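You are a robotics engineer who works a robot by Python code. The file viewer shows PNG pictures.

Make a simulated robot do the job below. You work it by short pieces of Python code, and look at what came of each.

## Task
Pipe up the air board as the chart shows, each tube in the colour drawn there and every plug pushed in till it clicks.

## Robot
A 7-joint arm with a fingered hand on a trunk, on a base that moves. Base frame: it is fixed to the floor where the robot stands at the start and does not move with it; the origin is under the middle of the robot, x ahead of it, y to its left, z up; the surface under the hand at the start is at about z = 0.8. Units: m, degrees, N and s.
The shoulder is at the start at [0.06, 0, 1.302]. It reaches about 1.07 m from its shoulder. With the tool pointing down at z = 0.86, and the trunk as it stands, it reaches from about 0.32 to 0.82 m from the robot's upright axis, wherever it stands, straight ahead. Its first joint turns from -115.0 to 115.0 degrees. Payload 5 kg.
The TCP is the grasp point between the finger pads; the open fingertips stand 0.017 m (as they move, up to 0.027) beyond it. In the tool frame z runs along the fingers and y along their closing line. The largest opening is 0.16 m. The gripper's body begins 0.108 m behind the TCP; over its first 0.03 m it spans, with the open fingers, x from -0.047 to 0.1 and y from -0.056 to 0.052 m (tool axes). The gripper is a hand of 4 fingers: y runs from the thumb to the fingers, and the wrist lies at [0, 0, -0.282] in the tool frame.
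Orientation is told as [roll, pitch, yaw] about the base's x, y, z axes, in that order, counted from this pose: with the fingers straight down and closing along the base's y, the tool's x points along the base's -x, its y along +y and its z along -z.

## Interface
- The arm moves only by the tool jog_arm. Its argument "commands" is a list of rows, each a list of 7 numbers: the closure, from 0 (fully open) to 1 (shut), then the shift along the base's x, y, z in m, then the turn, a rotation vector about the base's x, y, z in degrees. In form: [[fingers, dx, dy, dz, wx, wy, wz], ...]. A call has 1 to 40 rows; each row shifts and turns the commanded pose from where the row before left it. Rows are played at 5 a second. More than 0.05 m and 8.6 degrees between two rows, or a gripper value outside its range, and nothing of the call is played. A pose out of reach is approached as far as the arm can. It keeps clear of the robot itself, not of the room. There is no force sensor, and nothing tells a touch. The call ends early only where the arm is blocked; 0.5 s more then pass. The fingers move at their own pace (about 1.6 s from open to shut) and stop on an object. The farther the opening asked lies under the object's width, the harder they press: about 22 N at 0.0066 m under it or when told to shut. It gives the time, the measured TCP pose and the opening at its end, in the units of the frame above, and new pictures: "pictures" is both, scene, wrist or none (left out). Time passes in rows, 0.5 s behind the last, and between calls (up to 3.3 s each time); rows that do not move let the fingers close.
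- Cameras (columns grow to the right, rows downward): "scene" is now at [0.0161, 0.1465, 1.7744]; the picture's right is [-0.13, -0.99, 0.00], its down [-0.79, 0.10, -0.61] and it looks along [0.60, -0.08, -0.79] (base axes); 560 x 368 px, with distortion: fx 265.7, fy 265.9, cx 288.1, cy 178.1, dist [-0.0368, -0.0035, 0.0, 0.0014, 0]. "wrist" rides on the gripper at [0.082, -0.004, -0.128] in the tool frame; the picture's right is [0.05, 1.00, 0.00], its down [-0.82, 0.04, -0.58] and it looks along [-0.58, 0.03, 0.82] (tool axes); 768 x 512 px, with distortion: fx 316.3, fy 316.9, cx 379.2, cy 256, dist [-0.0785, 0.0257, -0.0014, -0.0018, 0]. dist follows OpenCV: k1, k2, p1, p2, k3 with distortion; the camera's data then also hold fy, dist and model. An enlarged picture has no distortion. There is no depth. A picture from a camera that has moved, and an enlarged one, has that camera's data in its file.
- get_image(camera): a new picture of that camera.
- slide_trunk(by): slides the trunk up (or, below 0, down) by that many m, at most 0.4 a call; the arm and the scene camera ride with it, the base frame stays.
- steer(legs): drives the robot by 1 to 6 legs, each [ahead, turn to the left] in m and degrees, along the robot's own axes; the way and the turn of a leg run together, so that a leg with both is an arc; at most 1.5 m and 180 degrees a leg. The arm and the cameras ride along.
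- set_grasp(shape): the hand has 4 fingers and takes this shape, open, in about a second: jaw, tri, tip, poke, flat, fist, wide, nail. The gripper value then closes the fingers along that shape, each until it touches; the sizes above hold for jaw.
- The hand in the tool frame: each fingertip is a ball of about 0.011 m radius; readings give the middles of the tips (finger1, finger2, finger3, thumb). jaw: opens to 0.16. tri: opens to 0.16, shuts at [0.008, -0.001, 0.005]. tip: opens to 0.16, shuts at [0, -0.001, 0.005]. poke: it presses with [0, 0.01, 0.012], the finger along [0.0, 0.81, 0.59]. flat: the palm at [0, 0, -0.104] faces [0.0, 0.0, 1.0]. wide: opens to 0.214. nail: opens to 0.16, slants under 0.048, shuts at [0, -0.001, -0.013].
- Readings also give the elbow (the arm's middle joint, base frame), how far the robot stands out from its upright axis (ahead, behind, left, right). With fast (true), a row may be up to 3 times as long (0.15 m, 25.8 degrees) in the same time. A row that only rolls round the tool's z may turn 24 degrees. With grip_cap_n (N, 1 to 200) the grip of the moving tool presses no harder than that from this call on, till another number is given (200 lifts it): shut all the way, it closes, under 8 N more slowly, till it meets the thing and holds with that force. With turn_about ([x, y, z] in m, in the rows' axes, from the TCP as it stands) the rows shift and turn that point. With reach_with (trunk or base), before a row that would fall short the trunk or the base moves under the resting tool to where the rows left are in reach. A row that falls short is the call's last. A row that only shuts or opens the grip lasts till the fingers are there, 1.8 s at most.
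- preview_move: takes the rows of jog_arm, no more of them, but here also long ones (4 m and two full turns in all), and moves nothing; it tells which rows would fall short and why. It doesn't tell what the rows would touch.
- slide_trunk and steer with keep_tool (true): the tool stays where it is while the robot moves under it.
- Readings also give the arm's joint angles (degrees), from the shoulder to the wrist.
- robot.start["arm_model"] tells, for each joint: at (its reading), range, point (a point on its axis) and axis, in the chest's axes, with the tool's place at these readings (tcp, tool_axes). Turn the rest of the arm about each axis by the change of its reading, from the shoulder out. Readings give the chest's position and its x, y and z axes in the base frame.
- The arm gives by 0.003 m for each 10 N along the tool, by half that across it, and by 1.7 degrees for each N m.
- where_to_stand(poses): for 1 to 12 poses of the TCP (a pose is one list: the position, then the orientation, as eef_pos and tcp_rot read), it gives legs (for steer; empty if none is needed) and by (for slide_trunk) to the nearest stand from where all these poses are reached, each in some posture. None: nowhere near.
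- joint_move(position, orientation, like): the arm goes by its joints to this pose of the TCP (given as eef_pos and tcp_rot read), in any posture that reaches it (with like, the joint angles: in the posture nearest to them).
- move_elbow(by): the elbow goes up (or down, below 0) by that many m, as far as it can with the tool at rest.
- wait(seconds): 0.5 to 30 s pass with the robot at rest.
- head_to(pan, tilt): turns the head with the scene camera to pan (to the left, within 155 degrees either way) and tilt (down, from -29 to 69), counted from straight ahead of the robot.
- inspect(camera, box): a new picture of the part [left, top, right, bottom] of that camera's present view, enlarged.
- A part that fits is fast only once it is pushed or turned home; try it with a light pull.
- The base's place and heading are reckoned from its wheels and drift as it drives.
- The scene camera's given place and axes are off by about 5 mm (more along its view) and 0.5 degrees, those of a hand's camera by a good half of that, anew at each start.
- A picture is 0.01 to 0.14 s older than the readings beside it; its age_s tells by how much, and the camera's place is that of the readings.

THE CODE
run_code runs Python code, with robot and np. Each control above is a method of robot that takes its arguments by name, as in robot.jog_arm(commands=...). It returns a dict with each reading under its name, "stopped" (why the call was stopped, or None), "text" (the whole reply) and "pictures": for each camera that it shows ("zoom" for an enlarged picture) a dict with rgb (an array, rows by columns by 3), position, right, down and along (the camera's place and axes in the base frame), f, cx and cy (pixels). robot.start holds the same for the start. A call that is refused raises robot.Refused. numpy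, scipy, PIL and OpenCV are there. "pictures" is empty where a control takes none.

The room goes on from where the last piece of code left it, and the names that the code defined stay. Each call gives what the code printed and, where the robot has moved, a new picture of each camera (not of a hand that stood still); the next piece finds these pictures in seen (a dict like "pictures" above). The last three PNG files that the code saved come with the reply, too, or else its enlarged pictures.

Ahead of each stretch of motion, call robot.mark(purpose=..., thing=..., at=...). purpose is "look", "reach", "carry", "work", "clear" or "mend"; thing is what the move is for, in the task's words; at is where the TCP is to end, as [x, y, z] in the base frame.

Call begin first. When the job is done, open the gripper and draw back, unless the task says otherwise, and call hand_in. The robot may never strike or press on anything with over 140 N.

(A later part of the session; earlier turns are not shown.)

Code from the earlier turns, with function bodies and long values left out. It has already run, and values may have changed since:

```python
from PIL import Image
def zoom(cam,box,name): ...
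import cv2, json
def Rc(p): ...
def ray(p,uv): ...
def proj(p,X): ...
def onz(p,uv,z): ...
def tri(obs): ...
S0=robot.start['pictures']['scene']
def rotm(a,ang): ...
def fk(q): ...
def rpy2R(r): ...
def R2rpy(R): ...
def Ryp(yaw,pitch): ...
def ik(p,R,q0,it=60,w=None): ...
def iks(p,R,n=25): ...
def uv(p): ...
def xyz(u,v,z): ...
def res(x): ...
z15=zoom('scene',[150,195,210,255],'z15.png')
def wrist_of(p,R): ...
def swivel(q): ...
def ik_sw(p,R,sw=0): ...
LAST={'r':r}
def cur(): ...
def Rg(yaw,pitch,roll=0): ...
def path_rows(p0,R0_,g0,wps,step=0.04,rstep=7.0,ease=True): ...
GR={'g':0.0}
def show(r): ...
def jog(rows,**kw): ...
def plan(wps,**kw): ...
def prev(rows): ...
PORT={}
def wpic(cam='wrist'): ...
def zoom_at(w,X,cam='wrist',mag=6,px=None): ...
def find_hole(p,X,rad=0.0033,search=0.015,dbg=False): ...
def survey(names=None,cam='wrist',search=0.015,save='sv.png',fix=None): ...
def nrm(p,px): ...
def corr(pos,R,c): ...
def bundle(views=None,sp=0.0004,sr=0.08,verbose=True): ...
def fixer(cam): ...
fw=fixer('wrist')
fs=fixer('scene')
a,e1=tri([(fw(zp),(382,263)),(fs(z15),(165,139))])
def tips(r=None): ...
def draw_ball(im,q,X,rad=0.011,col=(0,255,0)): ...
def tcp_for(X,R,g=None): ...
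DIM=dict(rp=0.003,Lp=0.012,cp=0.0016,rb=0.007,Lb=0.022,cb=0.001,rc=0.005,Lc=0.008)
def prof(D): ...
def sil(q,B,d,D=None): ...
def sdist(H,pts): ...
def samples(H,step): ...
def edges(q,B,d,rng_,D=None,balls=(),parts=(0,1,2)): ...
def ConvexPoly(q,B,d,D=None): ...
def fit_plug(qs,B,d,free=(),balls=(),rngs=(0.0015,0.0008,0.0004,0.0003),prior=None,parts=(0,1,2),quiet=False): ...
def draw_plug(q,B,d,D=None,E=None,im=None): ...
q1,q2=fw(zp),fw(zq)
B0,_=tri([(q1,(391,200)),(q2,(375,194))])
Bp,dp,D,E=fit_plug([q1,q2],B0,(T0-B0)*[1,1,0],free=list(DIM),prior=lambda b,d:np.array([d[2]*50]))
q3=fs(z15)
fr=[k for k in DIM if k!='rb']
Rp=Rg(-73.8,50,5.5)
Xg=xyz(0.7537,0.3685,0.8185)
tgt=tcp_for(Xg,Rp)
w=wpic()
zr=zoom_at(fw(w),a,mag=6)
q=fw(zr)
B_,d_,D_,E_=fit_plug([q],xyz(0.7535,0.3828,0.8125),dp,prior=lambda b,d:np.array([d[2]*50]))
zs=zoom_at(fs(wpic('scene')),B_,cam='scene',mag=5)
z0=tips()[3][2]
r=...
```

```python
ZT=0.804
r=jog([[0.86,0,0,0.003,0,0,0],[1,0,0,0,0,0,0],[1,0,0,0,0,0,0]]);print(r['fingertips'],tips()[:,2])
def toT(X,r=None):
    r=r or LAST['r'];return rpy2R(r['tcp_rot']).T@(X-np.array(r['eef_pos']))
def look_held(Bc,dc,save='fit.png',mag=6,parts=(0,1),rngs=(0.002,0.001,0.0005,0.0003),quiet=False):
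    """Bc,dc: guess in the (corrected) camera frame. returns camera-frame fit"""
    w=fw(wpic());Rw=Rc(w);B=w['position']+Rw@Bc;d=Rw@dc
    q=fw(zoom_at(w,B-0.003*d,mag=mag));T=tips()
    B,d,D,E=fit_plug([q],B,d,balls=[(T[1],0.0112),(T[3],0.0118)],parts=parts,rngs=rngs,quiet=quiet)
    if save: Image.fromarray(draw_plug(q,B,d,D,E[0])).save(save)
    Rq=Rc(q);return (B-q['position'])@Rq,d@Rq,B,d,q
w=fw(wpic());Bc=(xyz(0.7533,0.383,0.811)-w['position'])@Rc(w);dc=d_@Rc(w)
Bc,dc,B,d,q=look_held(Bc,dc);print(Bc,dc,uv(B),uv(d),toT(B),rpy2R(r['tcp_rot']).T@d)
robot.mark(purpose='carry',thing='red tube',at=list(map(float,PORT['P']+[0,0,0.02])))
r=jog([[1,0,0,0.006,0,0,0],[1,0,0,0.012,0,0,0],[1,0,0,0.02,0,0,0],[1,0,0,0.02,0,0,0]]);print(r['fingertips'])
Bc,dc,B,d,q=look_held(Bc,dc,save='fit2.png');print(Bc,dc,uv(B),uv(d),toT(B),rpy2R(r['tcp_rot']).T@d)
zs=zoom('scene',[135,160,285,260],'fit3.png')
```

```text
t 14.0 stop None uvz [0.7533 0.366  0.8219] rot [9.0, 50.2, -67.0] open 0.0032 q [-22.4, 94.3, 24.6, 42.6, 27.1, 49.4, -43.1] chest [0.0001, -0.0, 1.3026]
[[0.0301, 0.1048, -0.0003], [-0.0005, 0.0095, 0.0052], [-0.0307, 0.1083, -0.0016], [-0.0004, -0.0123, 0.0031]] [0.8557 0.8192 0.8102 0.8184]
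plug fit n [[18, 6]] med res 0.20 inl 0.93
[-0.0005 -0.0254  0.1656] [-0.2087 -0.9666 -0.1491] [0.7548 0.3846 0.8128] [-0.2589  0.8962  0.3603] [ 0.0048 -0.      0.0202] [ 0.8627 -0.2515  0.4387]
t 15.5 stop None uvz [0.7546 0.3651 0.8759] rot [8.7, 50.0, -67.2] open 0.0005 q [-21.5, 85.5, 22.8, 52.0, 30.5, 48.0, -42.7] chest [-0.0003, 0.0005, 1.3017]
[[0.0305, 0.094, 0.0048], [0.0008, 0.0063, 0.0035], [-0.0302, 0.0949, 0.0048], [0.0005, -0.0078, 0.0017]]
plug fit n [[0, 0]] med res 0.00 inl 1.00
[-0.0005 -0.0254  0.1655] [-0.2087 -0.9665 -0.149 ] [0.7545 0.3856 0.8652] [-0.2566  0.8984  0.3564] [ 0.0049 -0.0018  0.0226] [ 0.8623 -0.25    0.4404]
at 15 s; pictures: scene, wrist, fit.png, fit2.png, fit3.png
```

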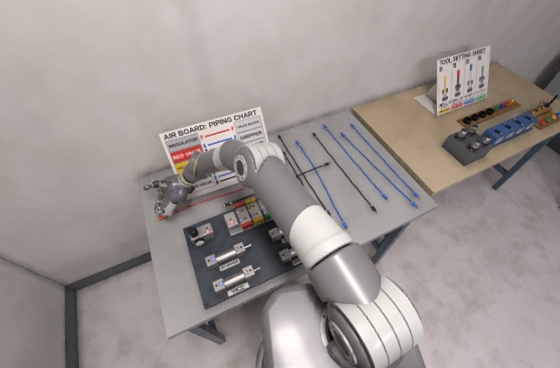

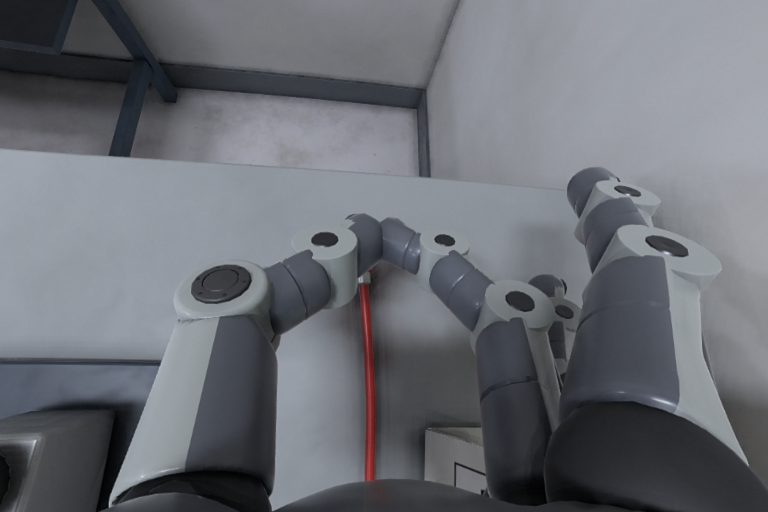

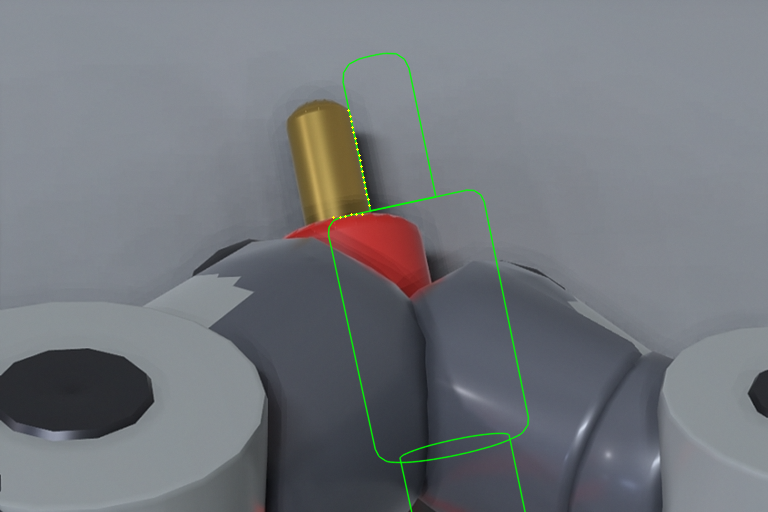

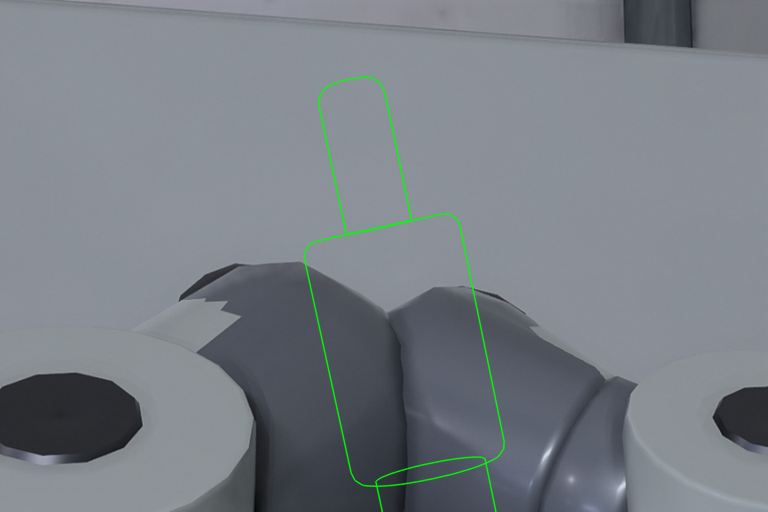

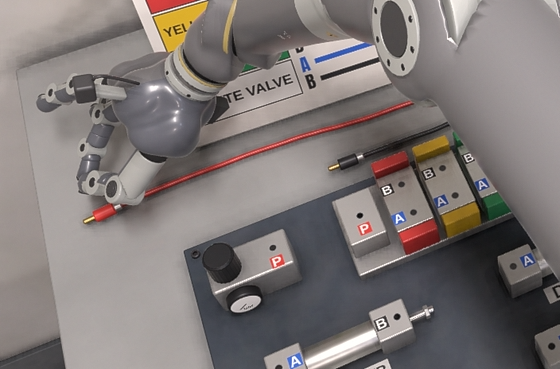

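```python
robot.mark(purpose='mend',thing='red tube, left plug',at=list(map(float,tgt)))
for c in (0.97,0.93,0.90,0.86):
    r=robot.jog_arm(commands=[[c,0,0,0,0,0,0]]);LAST['r']=r;GR['g']=c;print(c,r['clock'],r['opening'],r['fingertips'])
w=fw(wpic());zq2=fw(zoom_at(w,None,px=(375,265),mag=4));Image.fromarray(zq2['rgb']).save('zp.png')
ws=fs(wpic('scene'));zs=fs(zoom_at(ws,xyz(0.78,0.35,0.86),cam='scene',mag=6));im=zs['rgb'].copy()
for t in tips(): draw_ball(im,zs,t)
Image.fromarray(im).resize((1120,738),Image.LANCZOS).save('fit2.png')
```

```text
0.97 16.5 0.0042 [[0.0298, 0.1251, -0.0152], [0.0, 0.0117, 0.0064], [-0.0292, 0.124, -0.0137], [-0.0002, -0.0152, 0.0042]]
0.93 17.1 0.0116 [[0.03, 0.1244, -0.0151], [0.0006, 0.0164, 0.0062], [-0.0301, 0.1239, -0.0146], [0.0, -0.0182, 0.0042]]
0.9 17.7 0.0152 [[0.03, 0.1244, -0.0151], [0.0009, 0.0172, 0.0055], [-0.0301, 0.1239, -0.0146], [0.0005, -0.0205, 0.0037]]
0.86 18.3 0.022 [[0.03, 0.1244, -0.0151], [-0.0001, 0.0219, 0.0069], [-0.0301, 0.1239, -0.0146], [0.0, -0.0241, 0.004]]
at 18 s; pictures: scene, wrist, zp.png, fit2.png
```

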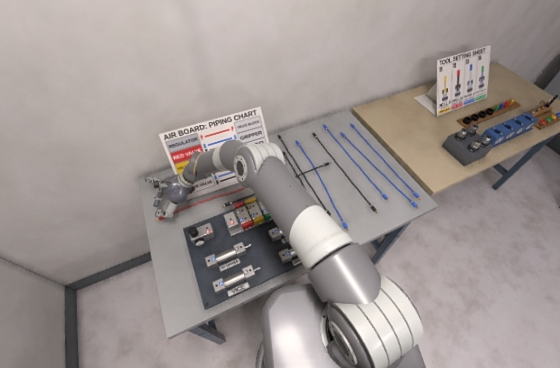

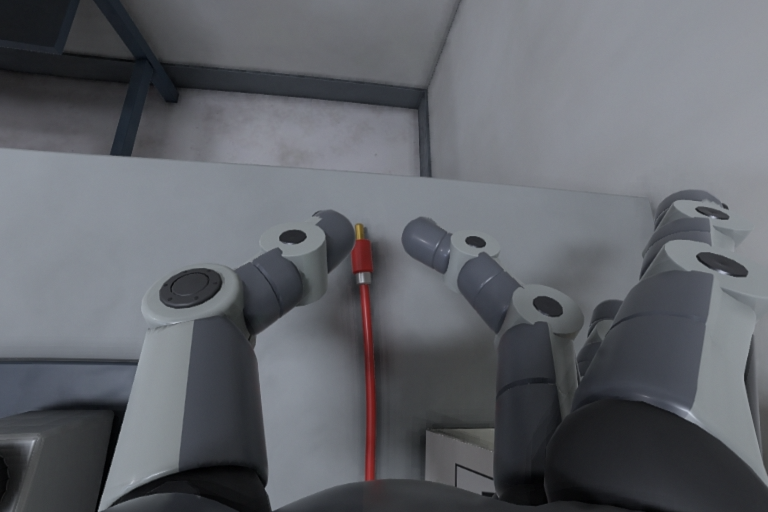

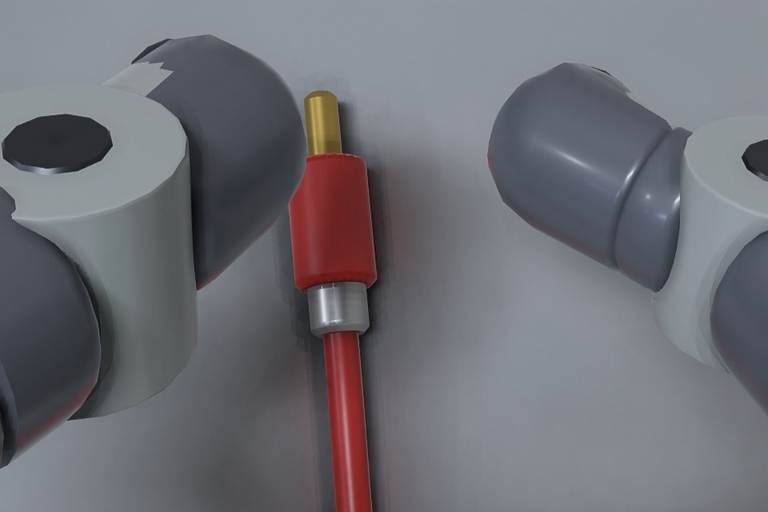

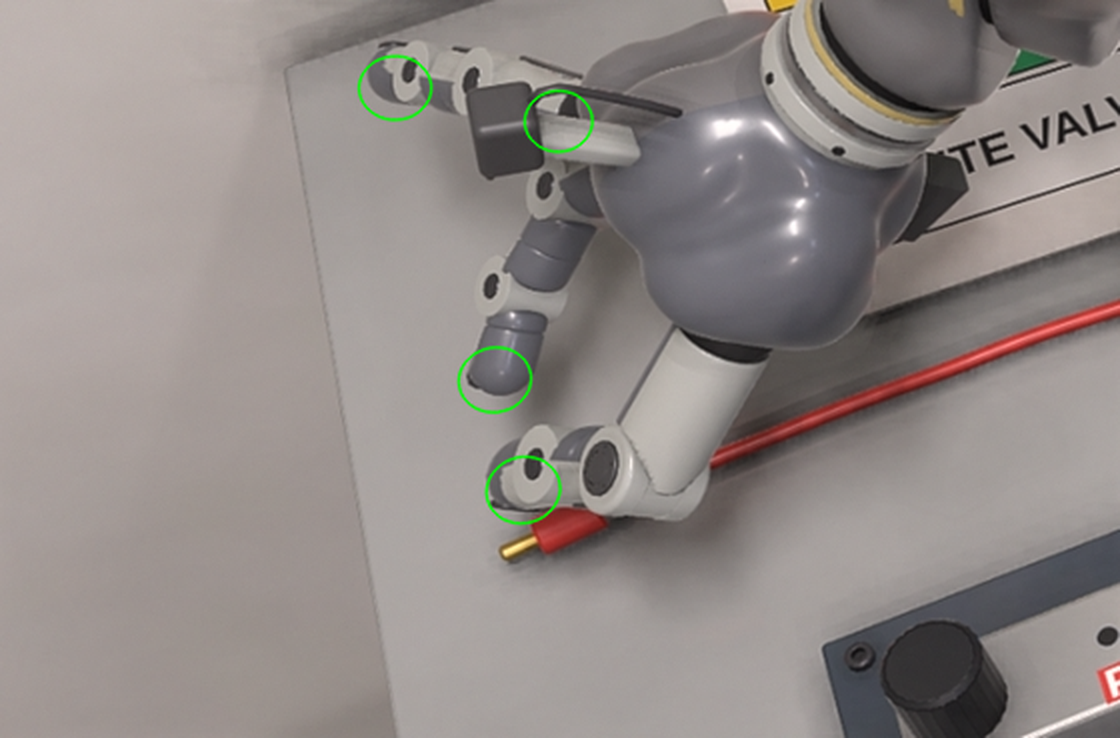

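```python
JN={'thDIP':((292,236),(535,466)),'thPIP':((190,287),(600,468)),'f2DIP':((476,241),(491,286)),'f2PIP':((547,306),(545,188)),'f1DIP':((713,212),(410,72)),'f1PIP':((723,264),(473,79)),'thTip':((334,233),(522,476)),'f2Tip':((421,238),(500,368))}
for k,(a_,b_) in JN.items():
    X,e=tri([(w,a_),(zs,(b_[0]/2-.25,b_[1]/2-.25))]);print(k,toT(X)*1e3,e)
print(LAST['r']['fingertips'])
print('plug',uv(tri([(zq2,(321,96)),(zs,(252.5,277))])[0]),tri([(zq2,(321,96)),(zs,(252.5,277))])[1])
ims=[]
T=tips()
for i in (3,1):
    p=fw(zoom_at(w,T[i],mag=4));im=p['rgb'].copy();draw_ball(im,p,T[i]);ims.append(im[:,100:660])
Image.fromarray(np.hstack(ims)).save('tips.png')
print(ws['position'],S0['position'],LAST['r']['chest axes'])
```

```text
thDIP [ 15.1186 -35.0824 -25.0834] [0.0001, 0.0001]
thPIP [ 17.344  -57.5504 -58.6218] [0.0001, 0.0001]
f2DIP [ 17.3585  35.2544 -25.9551] [0.0003, 0.0003]
f2PIP [ 20.0798  46.3847 -64.9702] [0.0011, 0.0011]
f1DIP [ 37.6954 114.3356 -34.4125] [0.0007, 0.0007]
f1PIP [ 35.934   90.7224 -63.2879] [0.0004, 0.0004]
thTip [  2.7675 -22.2669  -1.029 ] [0.0002, 0.0002]
f2Tip [ 5.0934 17.7984 -5.235 ] [0.0006, 0.0006]
[[0.03, 0.1244, -0.0151], [-0.0001, 0.0219, 0.0069], [-0.0301, 0.1239, -0.0146], [0.0, -0.0241, 0.004]]
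plug [0.7477 0.3935 0.816 ] [0.0003, 0.0003]
[0.0117 0.1461 1.781 ] [0.0161 0.1465 1.7744] [[1.0, 0.0, -0.0001], [0.0, 1.0, -0.0002], [0.0001, 0.0002, 1.0]]
at 18 s; pictures: tips.png
```

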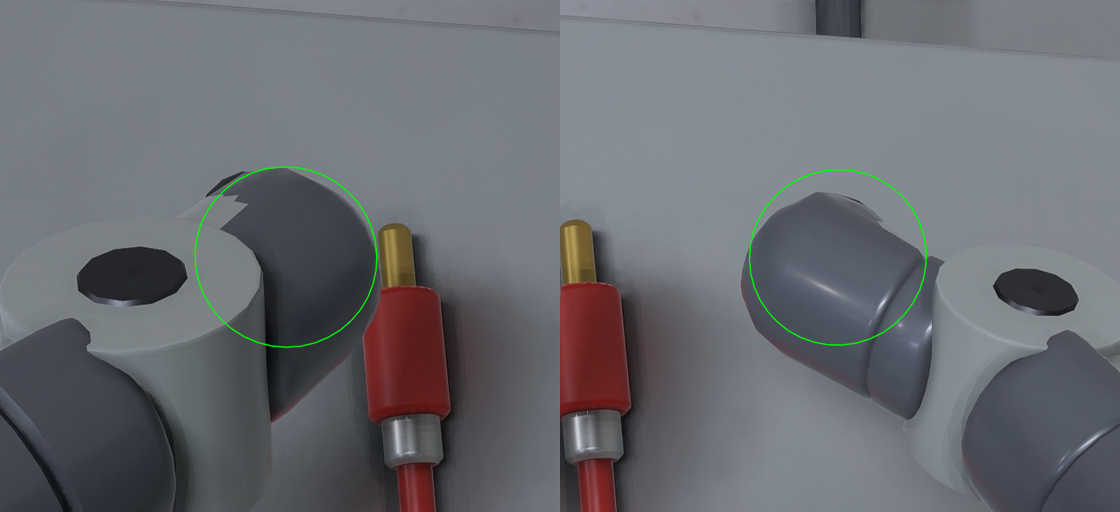

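```python
ZP=0.8105
def fit_table(q,pB,pT,balls=(),save='fit.png',z=None,zs=0.001):
    z=z or ZP
    B=onz(q,pB,z);d=onz(q,pT,z)-B
    B,d,D,E=fit_plug([q],B,d,balls=balls,prior=lambda b,d:np.array([d[2]*100,(b[2]-z)/zs*3]))
    if save: Image.fromarray(draw_plug(q,B,d,D,E[0])).save(save)
    yaw=np.degrees(np.arctan2(-d[1],-d[0]));print('B',uv(B),'d',uv(d),'yaw %.1f'%yaw);return B,d,yaw
T=tips()
B,d,yaw=fit_table(zq2,(327,163),(321,96),balls=[(T[3],0.0118),(T[1],0.011)])
Rp=Rg(yaw,43,1.5);Xg=B-0.013*d;Xg[2]=0.8150
tgt=tcp_for(Xg,Rp)
for nm,t in dict(th=(0,-0.0235,0.0038),f2=(0,0.0214,0.006),f3=(-0.03,0.124,-0.0146)).items(): print(nm,uv(tgt+Rp@np.array(t)))
print('wrist',uv(wrist_of(tgt,Rp)))
```

```text
plug fit n [[35, 89, 31]] med res 0.15 inl 0.99
B [0.7492 0.3841 0.8088] d [-0.0971  0.9953  0.0054] yaw -66.4
th [0.7282 0.3678 0.8157]
f2 [0.7727 0.3736 0.8152]
f3 [0.8784 0.3478 0.8125]
wrist [0.765  0.1755 1.0252]
at 18 s; pictures: fit.png
```

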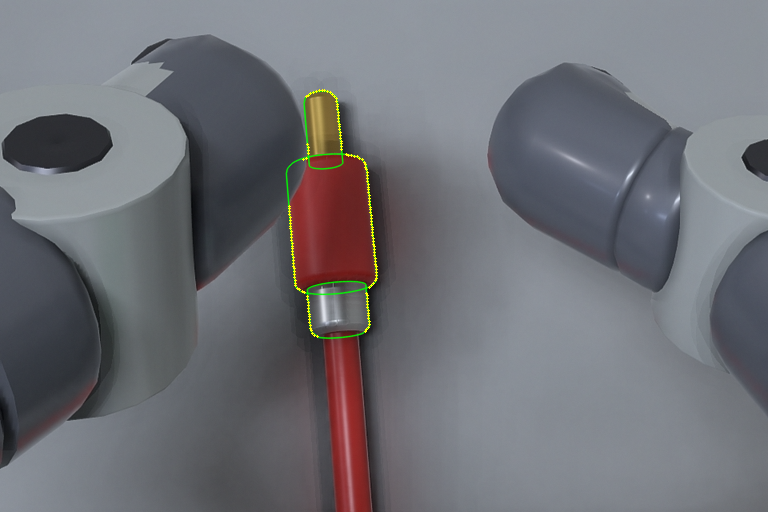

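```python
robot.mark(purpose='mend',thing='red tube, left plug',at=list(map(float,tgt)))
Rp=Rg(-67,43,1.8);Xg[2]=0.8143;tgt=tcp_for(Xg,Rp)
r=jog(plan([(tgt+[0,0,0.015],Rp,0.86),(tgt,Rp,0.86)],step=0.02,rstep=4));print('err',(np.array(r['eef_pos'])-tgt)*1e3,R2rpy(Rp));print(r['fingertips'],tips()[:,2])
w=fw(wpic());q=fw(zoom_at(w,B-0.005*d,mag=6));Image.fromarray(q['rgb']).save('zp.png')
r=jog([[0.96,0,0,0,0,0,0]]*2,grip_cap_n=6);print(r['fingertips'],tips()[:,2])
w=fw(wpic());q=fw(zoom_at(w,B-0.005*d,mag=6));Image.fromarray(q['rgb']).save('zp2.png')
```

```text
t 19.9 stop None uvz [0.7512 0.3674 0.8193] rot [1.9, 42.9, -65.4] open 0.0223 q [-31.2, 100.9, 11.8, 19.8, 17.7, 69.5, -33.9] chest [-0.0004, 0.0007, 1.3017]
err [-0.4155 -0.2428  0.9481] [  2.4605  42.9736 -65.3222]
[[0.03, 0.1244, -0.0151], [-0.0001, 0.0219, 0.0069], [-0.0301, 0.1239, -0.0146], [0.0, -0.0241, 0.004]] [0.8538 0.8147 0.8125 0.8158]
t 21.4 stop None uvz [0.7528 0.3675 0.8206] rot [2.9, 42.8, -64.9] open 0.0076 q [-31.1, 100.3, 12.1, 20.7, 18.0, 68.4, -34.1] chest [-0.0006, 0.0003, 1.3018]
[[0.0301, 0.1077, -0.0015], [0.0002, 0.01, 0.0042], [-0.0304, 0.1126, -0.0063], [-0.0008, -0.0136, 0.003]] [0.8461 0.818  0.8087 0.8174]
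at 21 s; pictures: scene, wrist, zp.png, zp2.png
```

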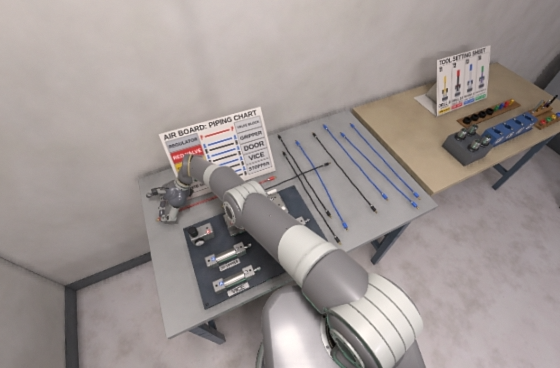

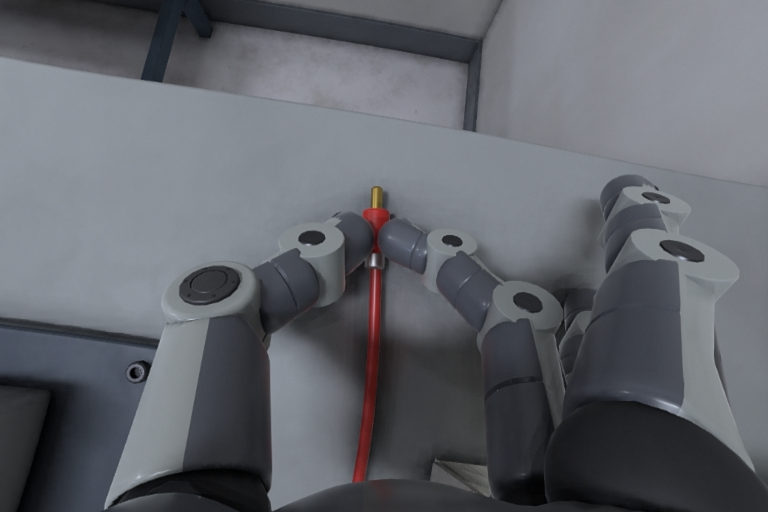

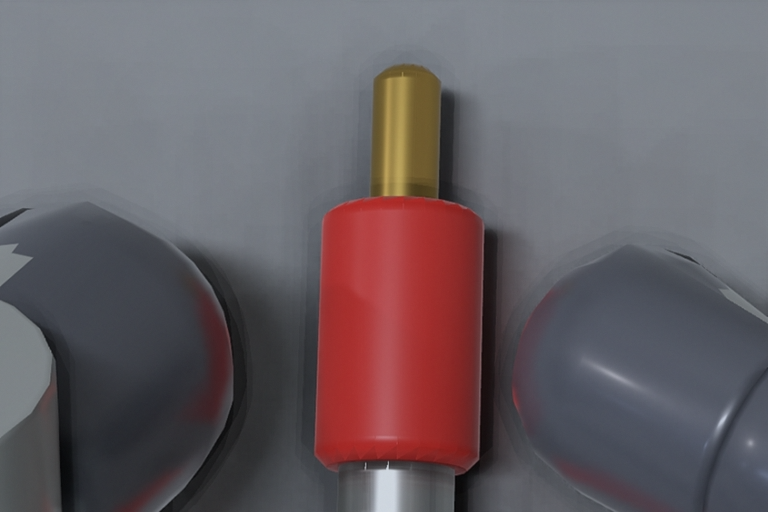

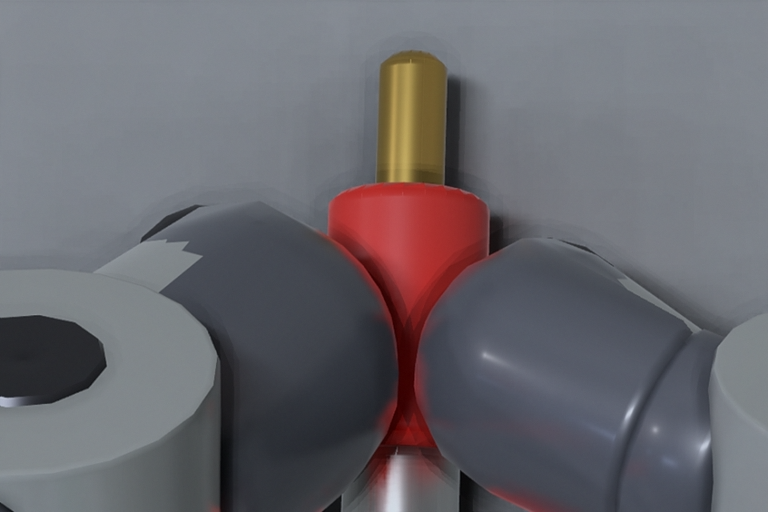

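```python
T=tips()
Bx=onz(q,(410,195),0.809);dx=onz(q,(413,55),0.809)-Bx
Bx,dx,D,E=fit_plug([q],Bx,dx,balls=[(T[3],0.0118),(T[1],0.011)],parts=(0,1));print(uv(Bx),uv(dx),'depth',(Bx-q['position'])@q['along'])
im=draw_plug(q,Bx,dx,D,E[0]);draw_ball(im,q,T[1],col=(0,255,255));draw_ball(im,q,T[3],col=(0,255,255));Image.fromarray(im).save('fit.png')
ws=fs(wpic('scene'));zs=fs(zoom_at(ws,xyz(0.78,0.35,0.84),cam='scene',mag=6));im=zs['rgb'].copy()
Image.fromarray(im[100:369,100:400]).resize((1200,1076),Image.LANCZOS).save('fit2.png')
print(proj(zs,T)-100,proj(zs,Bx+0.013*dx)-100)
print([uv(t) for t in T])
```

```text
plug fit n [[53, 22]] med res 0.21 inl 0.99
[0.7513 0.3839 0.8106] [-0.0964  0.9953 -0.0018] depth 0.16253672313660786
[[ 90.6284  19.2237]
 [167.53   128.708 ]
 [174.7362  12.641 ]
 [179.3225 153.7677]] [137.5035 162.3469]
[array([0.8573, 0.398 , 0.8461]), array([0.7626, 0.3714, 0.818 ]), array([0.8678, 0.3511, 0.8087]), array([0.7392, 0.3677, 0.8174])]
at 21 s; pictures: fit.png, fit2.png
```

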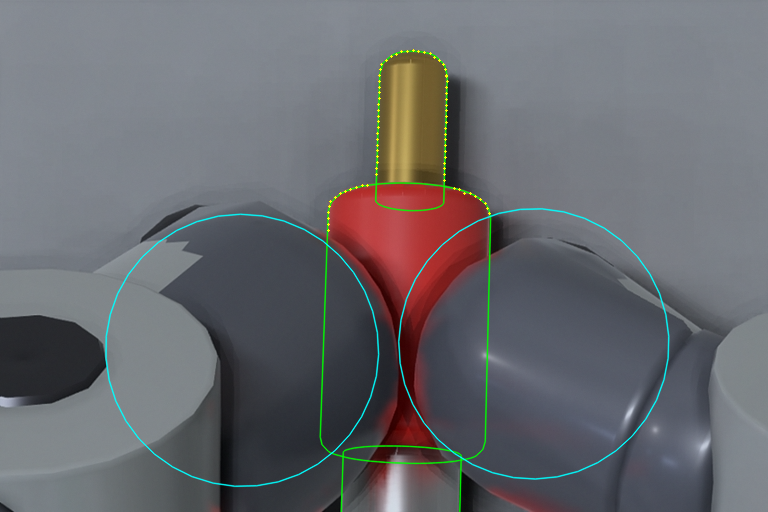

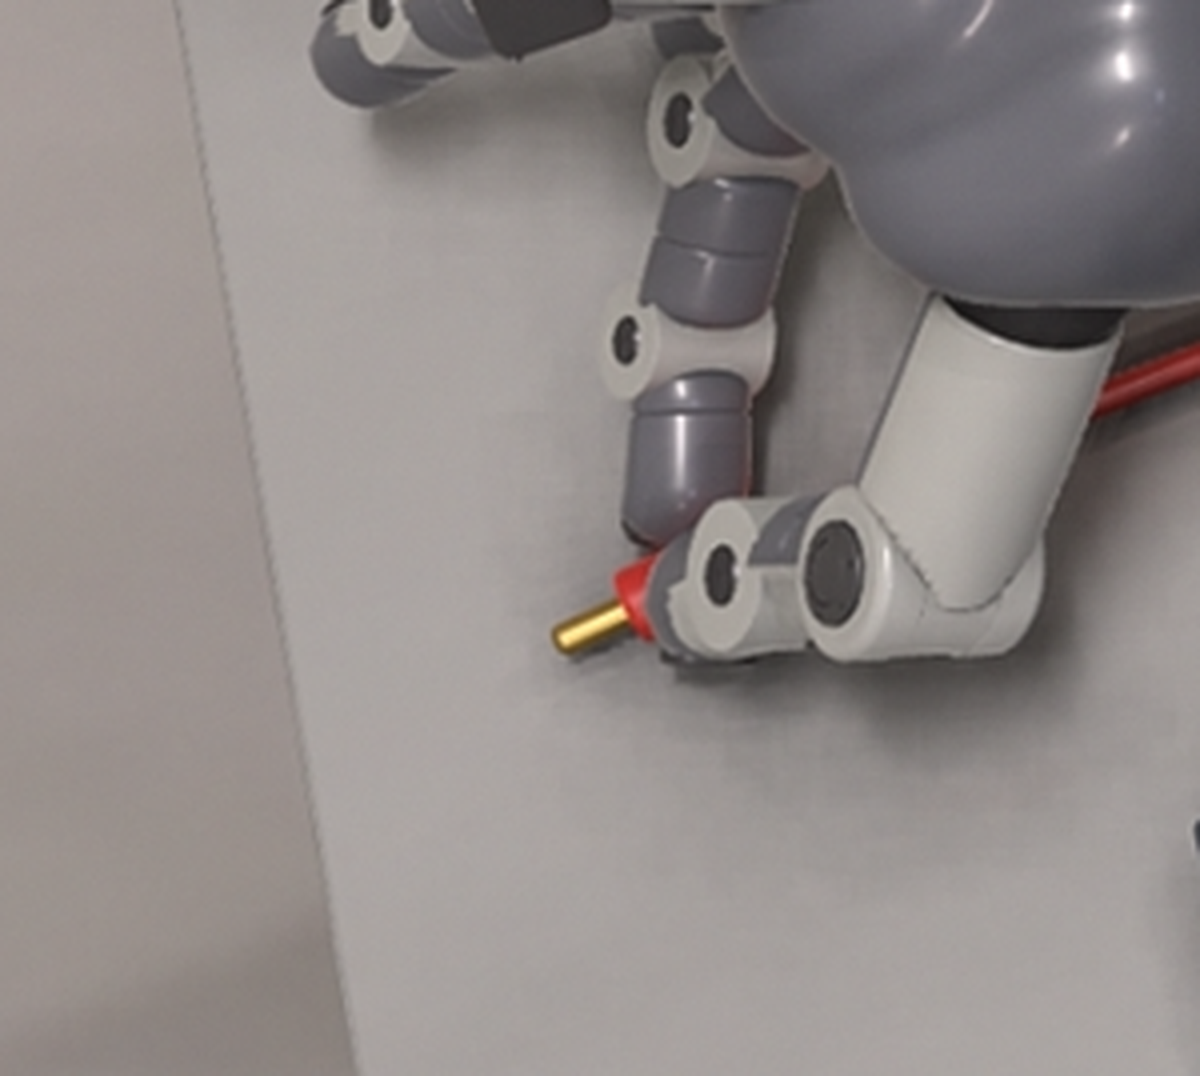

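```python
r=jog([[0.96,0,0,0.005,0,0,0],[0.96,0,0,0.008,0,0,0],[0.96,0,0,0.008,0,0,0]]);print(r['fingertips'],tips()[:,2])
w=fw(wpic());q=fw(zoom_at(w,None,px=(378,235),mag=5));Image.fromarray(q['rgb']).save('zp2.png')
ws=fs(wpic('scene'));zs=fs(zoom_at(ws,xyz(0.76,0.35,0.84),cam='scene',mag=6));Image.fromarray(zs['rgb']).resize((1120,738),Image.LANCZOS).save('fit2.png')
```

```text
t 22.7 stop None uvz [0.751  0.3665 0.8403] rot [2.2, 42.9, -65.4] open 0.0054 q [-29.9, 94.7, 12.9, 29.7, 19.0, 65.4, -34.7] chest [-0.0003, 0.0007, 1.3017]
[[0.0295, 0.1199, -0.0111], [0.0, 0.0138, 0.0068], [-0.0306, 0.1243, -0.0152], [-0.0006, -0.0152, 0.0045]] [0.8719 0.8357 0.8341 0.8362]
at 23 s; pictures: scene, wrist, zp2.png, fit2.png
```

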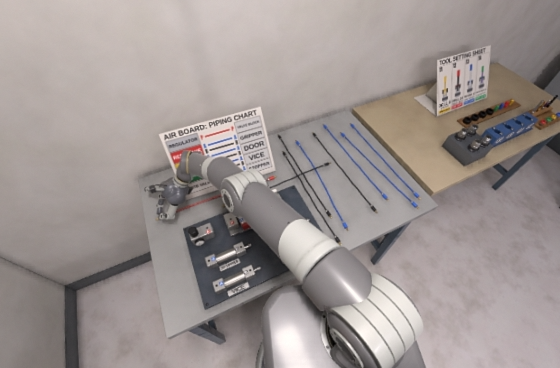

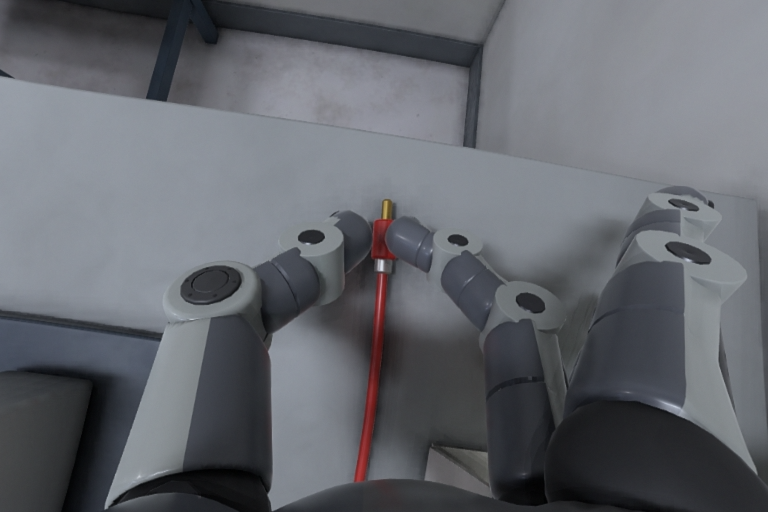

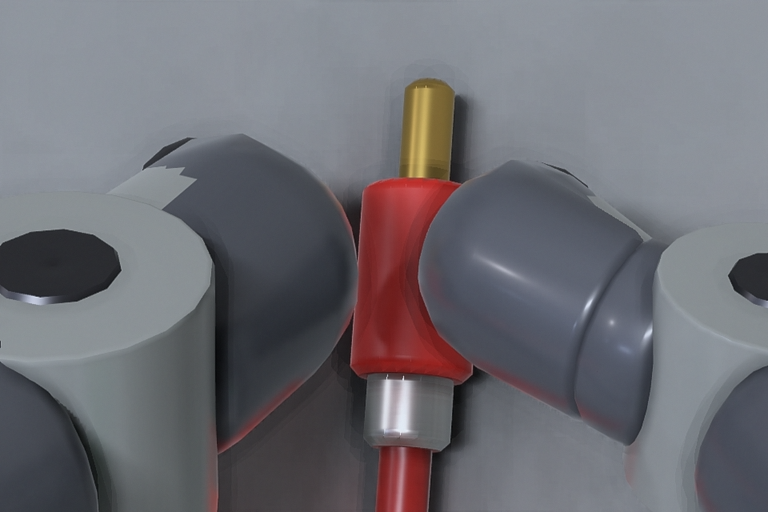

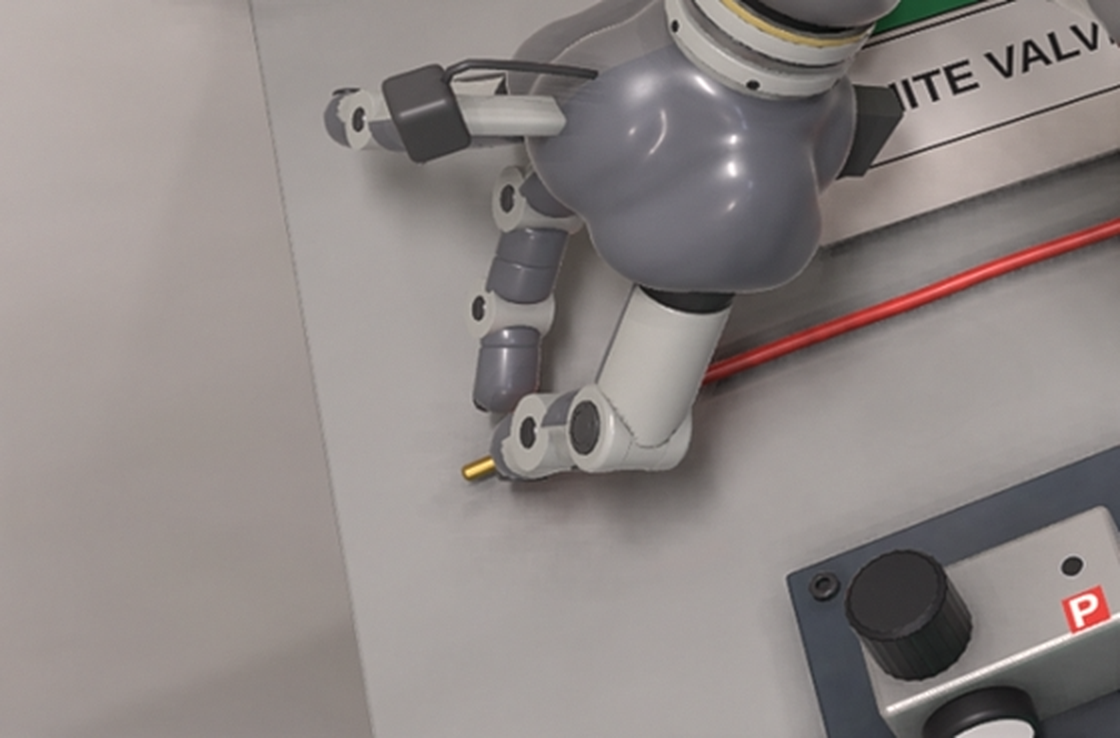

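```python
p,R=cur();R1=Rg(-67,30,1)
r=jog(plan([(p+[-0.01,0,0.035],R1,0.9)]))
r=robot.set_grasp(shape='nail');LAST['r']=r;GR['g']=0;print(r['fingertips'],r['opening'])
r=jog([[0.85,0,0,0,0,0,0]]);print(r['fingertips'])
w=fw(wpic());q=fw(zoom_at(w,None,px=(378,255),mag=2.6));Image.fromarray(q['rgb']).save('zp2.png')
ws=fs(wpic('scene'));zs=fs(zoom_at(ws,cur()[0],cam='scene',mag=6));Image.fromarray(zs['rgb']).resize((1120,738),Image.LANCZOS).save('fit2.png')
```

```text
t 23.6 stop None uvz [0.743 0.37  0.874] rot [1.1, 30.0, -66.4] open 0.0154 q [-35.8, 83.3, 5.2, 41.2, 14.7, 60.5, -22.1] chest [-0.0001, 0.0007, 1.3017]
[[0.0304, 0.1243, -0.0133], [0.0005, 0.0893, 0.0068], [-0.0306, 0.1243, -0.0152], [-0.0003, -0.088, 0.0063]] 0.1593
t 27.8 stop None uvz [0.7427 0.3704 0.8742] rot [1.0, 30.0, -66.3] open 0.024 q [-35.9, 83.4, 5.1, 40.9, 14.6, 60.7, -22.2] chest [-0.0004, 0.0006, 1.3017]
[[0.0304, 0.1256, -0.0153], [0.0004, 0.0224, -0.0122], [-0.0301, 0.1205, -0.0113], [-0.0001, -0.0249, -0.0136]]
at 28 s; pictures: scene, wrist, zp2.png, fit2.png
```

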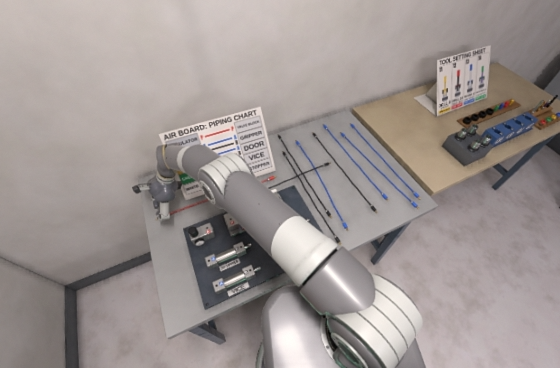

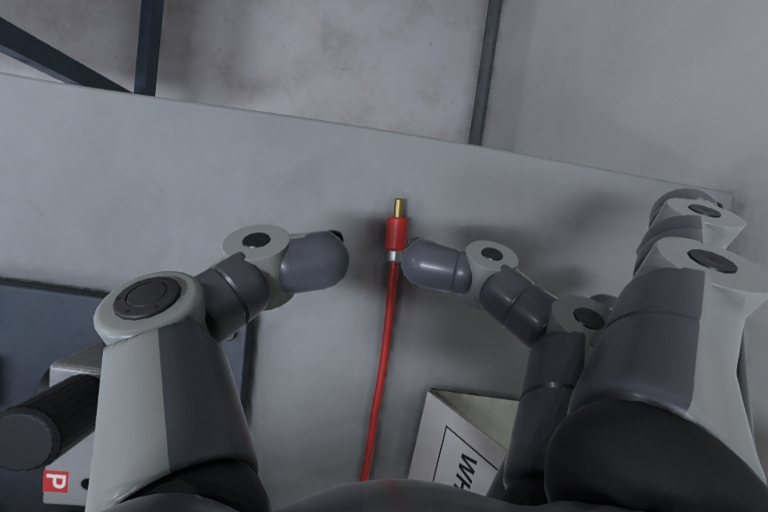

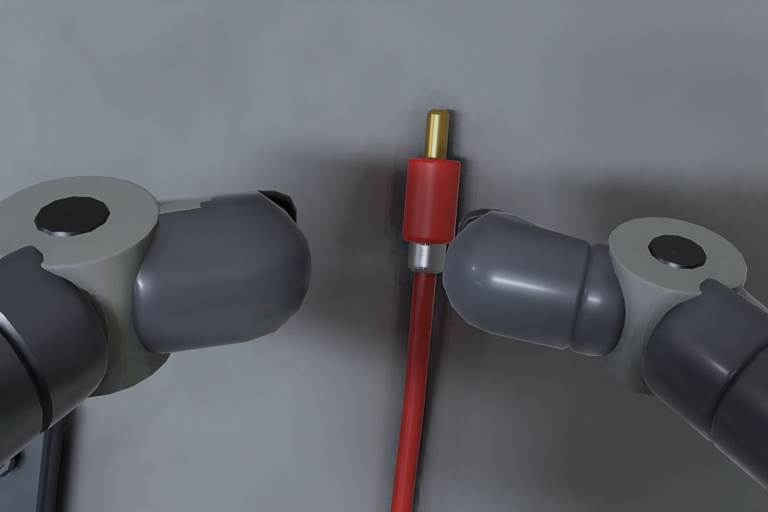

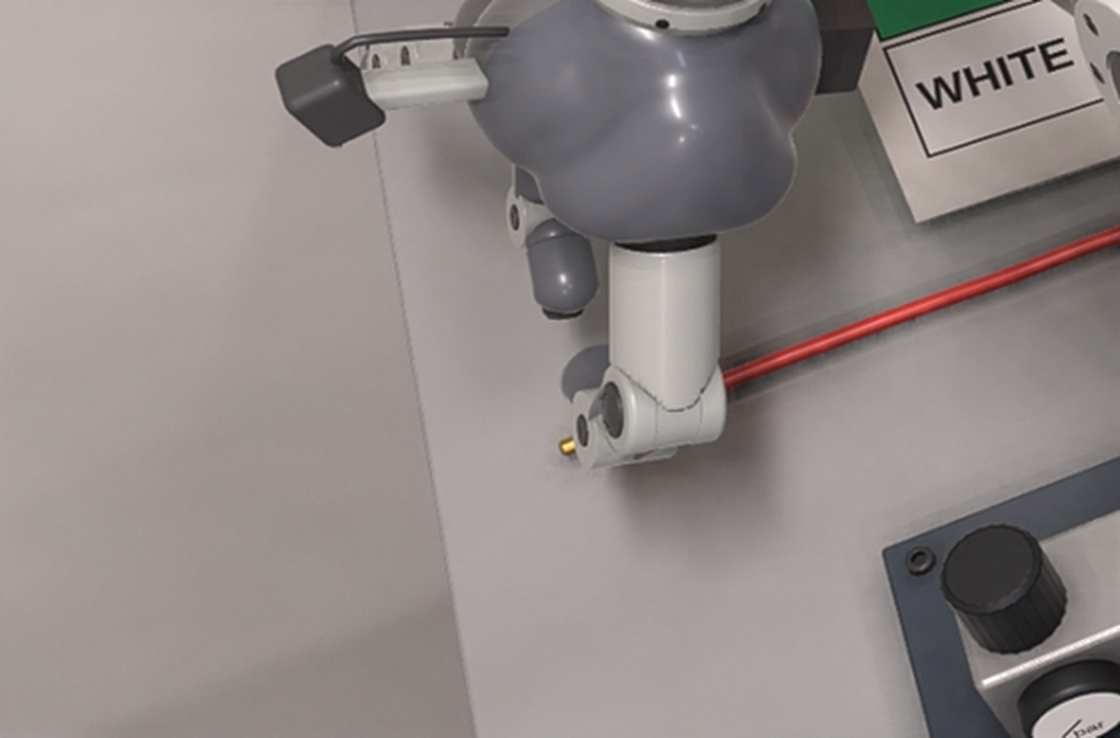

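```python
import time
B,d,yaw=fit_table(q,(434,161),(438,112),z=0.808,zs=0.003)
pk=B-0.011*d;pk[2]=0.802
def P6(p,R): return list(map(float,p))+list(map(float,R2rpy(R)))
print(robot.where_to_stand(poses=[P6(pk,Rg(yaw,0))])['text'])
print(robot.where_to_stand(poses=[P6(pk,Rg(yaw,0)),P6(xyz(0.26,0.38,0.8),Rg(18,0)),P6(xyz(0.26,0.38,0.77),Rg(18,-20)),P6(PORT['P']+[0,0,0.015],Rg(-30,-35))])['text'])
for th in (0,5,10,15):
    print(th,robot.preview_move(commands=plan([(pk,Rg(yaw,th),0.85)]))['text'])
ws=fs(wpic('scene'))
za=fs(zoom('scene',[130,230,330,368],'z13.png'))
```

```text
plug fit n [[52, 85, 22]] med res 0.11 inl 1.00
B [0.7535 0.3847 0.8092] d [-0.0537  0.9986  0.0017] yaw -68.9
legs: [[0.0, 18.4], [0.2372, 0.0], [0.0, -18.4]]
by: -0.1
legs: [[0.0, 18.4], [0.2372, 0.0], [0.0, -18.4]]
by: 0.0
0 would fall short: row 4, 5, 6 (row 4: the arm is stretched; short by 0.015 m and 6.0 degrees; no clear posture reaches the last pose from here; it does with the base 0.2 m ahead and 0.0 to the left; it does with the tool turned by [27.0, -12.0, 0.0] degrees about the base axes; with reach_with the robot looks for a place from which the rows are in reach)
fingertips at the last pose, as now bent (base frame): [[0.707, 0.66, 0.819], [0.622, 0.595, 0.816], [0.725, 0.603, 0.815], [0.578, 0.578, 0.817]]
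5 would fall short: row 3, 4, 5 (row 3: the arm is stretched; short by 0.006 m and 2.0 degrees; no clear posture reaches the last pose from here; it does with the base 0.1 m ahead and 0.0 to the left and the trunk moved by -0.15; it does with the tool turned by [27.0, -12.0, -2.0] degrees about the base axes; with reach_with the robot looks for a place from which the rows are in reach)
fingertips at the last pose, as now bent (base frame): [[0.708, 0.659, 0.821], [0.622, 0.594, 0.815], [0.725, 0.602, 0.812], [0.578, 0.577, 0.817]]
10 would fall short: row 3, 4 (row 3: the arm is stretched; short by 0.017 m and 5.0 degrees; the last pose is in reach with the trunk moved by -0.15 m; with reach_with the robot looks for a place from which the rows are in reach)
fingertips at the last pose, as now bent (base frame): [[0.708, 0.657, 0.824], [0.622, 0.593, 0.815], [0.725, 0.601, 0.809], [0.579, 0.576, 0.817]]
15 would fall short: row 3, 4 (row 3: the arm is stretched; short by 0.011 m and 2.0 degrees; the last pose is in reach with the trunk moved by -0.1 m; with reach_with the robot looks for a place from which the rows are in reach)
fingertips at the last pose, as now bent (base frame): [[0.709, 0.655, 0.826], [0.623, 0.592, 0.815], [0.726, 0.601, 0.807], [0.579, 0.575, 0.817]]
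at 28 s; pictures: scene, wrist, fit.png, z13.png
```

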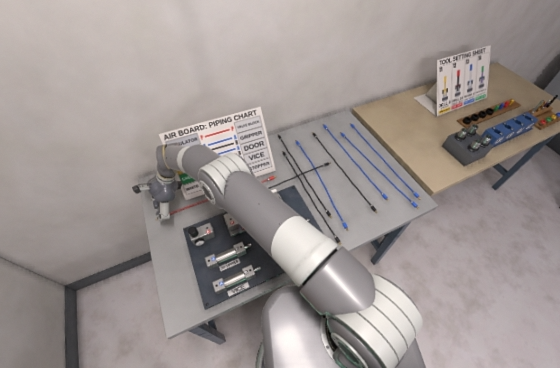

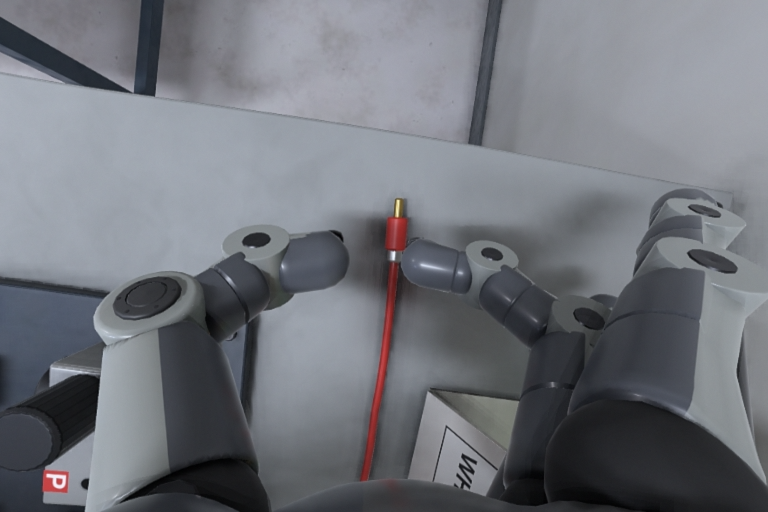

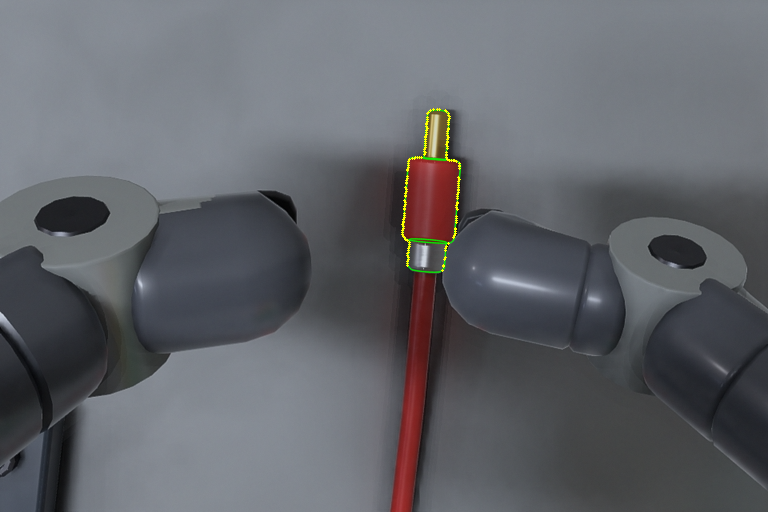

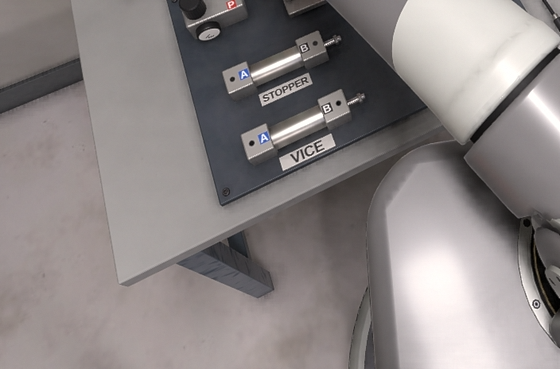

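```python
robot.mark(purpose='reach',thing='red tube, left plug',at=list(map(float,pk)))
r=robot.steer(legs=[[0.05,0]],keep_tool=True);LAST['r']=r;show(r);print(r['robot x, y, heading'],r['stands out'])
r=robot.slide_trunk(by=-0.12,keep_tool=True);LAST['r']=r;show(r)
GN=np.array([0,-0.0012,-0.013])
Rp=Rg(yaw,0);Xg=B-0.012*d;Xg[2]=0.8135
tgt=tcp_for(Xg,Rp,GN)
rows=plan([(tgt+[0,0,0.025],Rp,0.85)]);prev(rows)
```

```text
t 29.4 stop None uvz [0.7406 0.3716 0.8747] rot [1.1, 30.0, -66.2] open 0.0246 q [-36.1, 75.7, 8.2, 58.1, 19.1, 49.1, -21.9] chest [0.049, 0.0003, 1.3019]
[0.0483, -0.0016, 0.1] [0.684, 0.302, 0.663, 0.345]
t 31.7 stop None uvz [0.7397 0.3708 0.8755] rot [1.1, 30.0, -66.2] open 0.0246 q [-36.5, 62.3, 6.9, 65.4, 16.6, 55.1, -19.2] chest [0.0491, 0.0001, 1.1811]
6 rows: every row is in reach
fingertips at the last pose, as now bent (base frame): [[0.708, 0.66, 0.838], [0.625, 0.596, 0.837], [0.731, 0.604, 0.84], [0.581, 0.579, 0.839]]
at 32 s; pictures: scene, wrist
```

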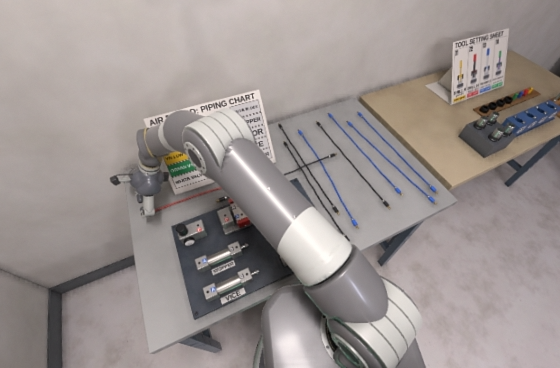

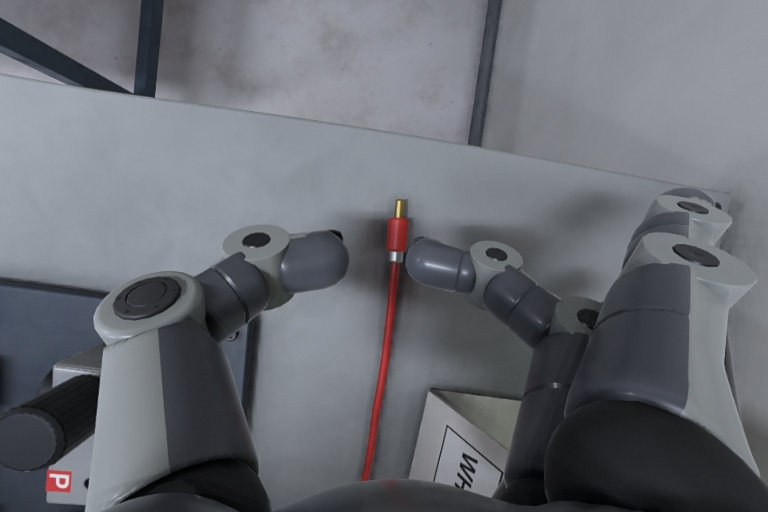

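```python
r=jog(rows);print(r['fingertips'])
def find_plug_px(q,col=None):
    """rough gold-pin blobs: list of (centre, area, ends)"""
    hsv=cv2.cvtColor(q['rgb'],cv2.COLOR_RGB2HSV);m=((hsv[...,0]>=14)&(hsv[...,0]<=32)&(hsv[...,1]>85)&(hsv[...,2]>45)).astype(np.uint8)
    m=cv2.morphologyEx(m,cv2.MORPH_CLOSE,np.ones((5,5),np.uint8));n,lab,st,ce=cv2.connectedComponentsWithStats(m)
    return [(ce[i],st[i,4],np.argwhere(lab==i)[:,::-1]) for i in range(1,n) if st[i,4]>25]
def snap(q,B,d):
    """shift the guess sideways in the picture so that its pin lies on the nearest gold blob"""
    pc=B+0.0072*d;c=proj(q,pc);bl=find_plug_px(q)
    sc=q['f']/((pc-q['position'])@q['along']);bl=[b for b in bl if b[1]>0.15*(0.006*0.012*sc*sc)]
    if not bl: print('no pin seen');return B
    b=min(bl,key=lambda b:np.linalg.norm(b[0]-c));dl=(b[0]-c)/sc
    return B+dl[0]*q['right']+dl[1]*q['down']
def see_table(B,d,mag=5,z=0.8085,zs=0.004,save='fit.png'):
    w=fw(wpic());q=fw(zoom_at(w,B-0.005*d,mag=mag));T=tips();B=snap(q,B,d)
    B,d,D,E=fit_plug([q],B,d,balls=[(T[3],0.0125),(T[1],0.011)],prior=lambda b,d:np.array([d[2]*100,(b[2]-z)/zs*3]))
    if save: Image.fromarray(draw_plug(q,B,d,D,E[0])).save(save)
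    yaw=np.degrees(np.arctan2(-d[1],-d[0]));print('B',uv(B),'d',uv(d),'yaw %.1f'%yaw);return B,d,yaw,q
B,d,yaw,q=see_table(B,d)
print([uv(t) for t in tips()])
```

```text
t 33.3 stop None uvz [0.7557 0.3736 0.8242] rot [-0.2, -0.3, -69.0] open 0.0246 q [-54.3, 79.9, -15.2, 32.1, -7.5, 81.9, 1.2] chest [0.0491, 0.0006, 1.1816]
[[0.0293, 0.1232, -0.0122], [0.0004, 0.0224, -0.0122], [-0.0302, 0.1236, -0.0147], [-0.0001, -0.0249, -0.0136]]
plug fit n [[50, 101, 21]] med res 0.16 inl 0.99
B [0.754  0.3865 0.8131] d [-0.0567  0.9984 -0.0074] yaw -68.8
[array([0.8773, 0.4093, 0.8358]), array([0.7781, 0.3752, 0.8363]), array([0.8808, 0.3499, 0.8386]), array([0.7309, 0.3722, 0.8379])]
at 33 s; pictures: scene, wrist, fit.png
```

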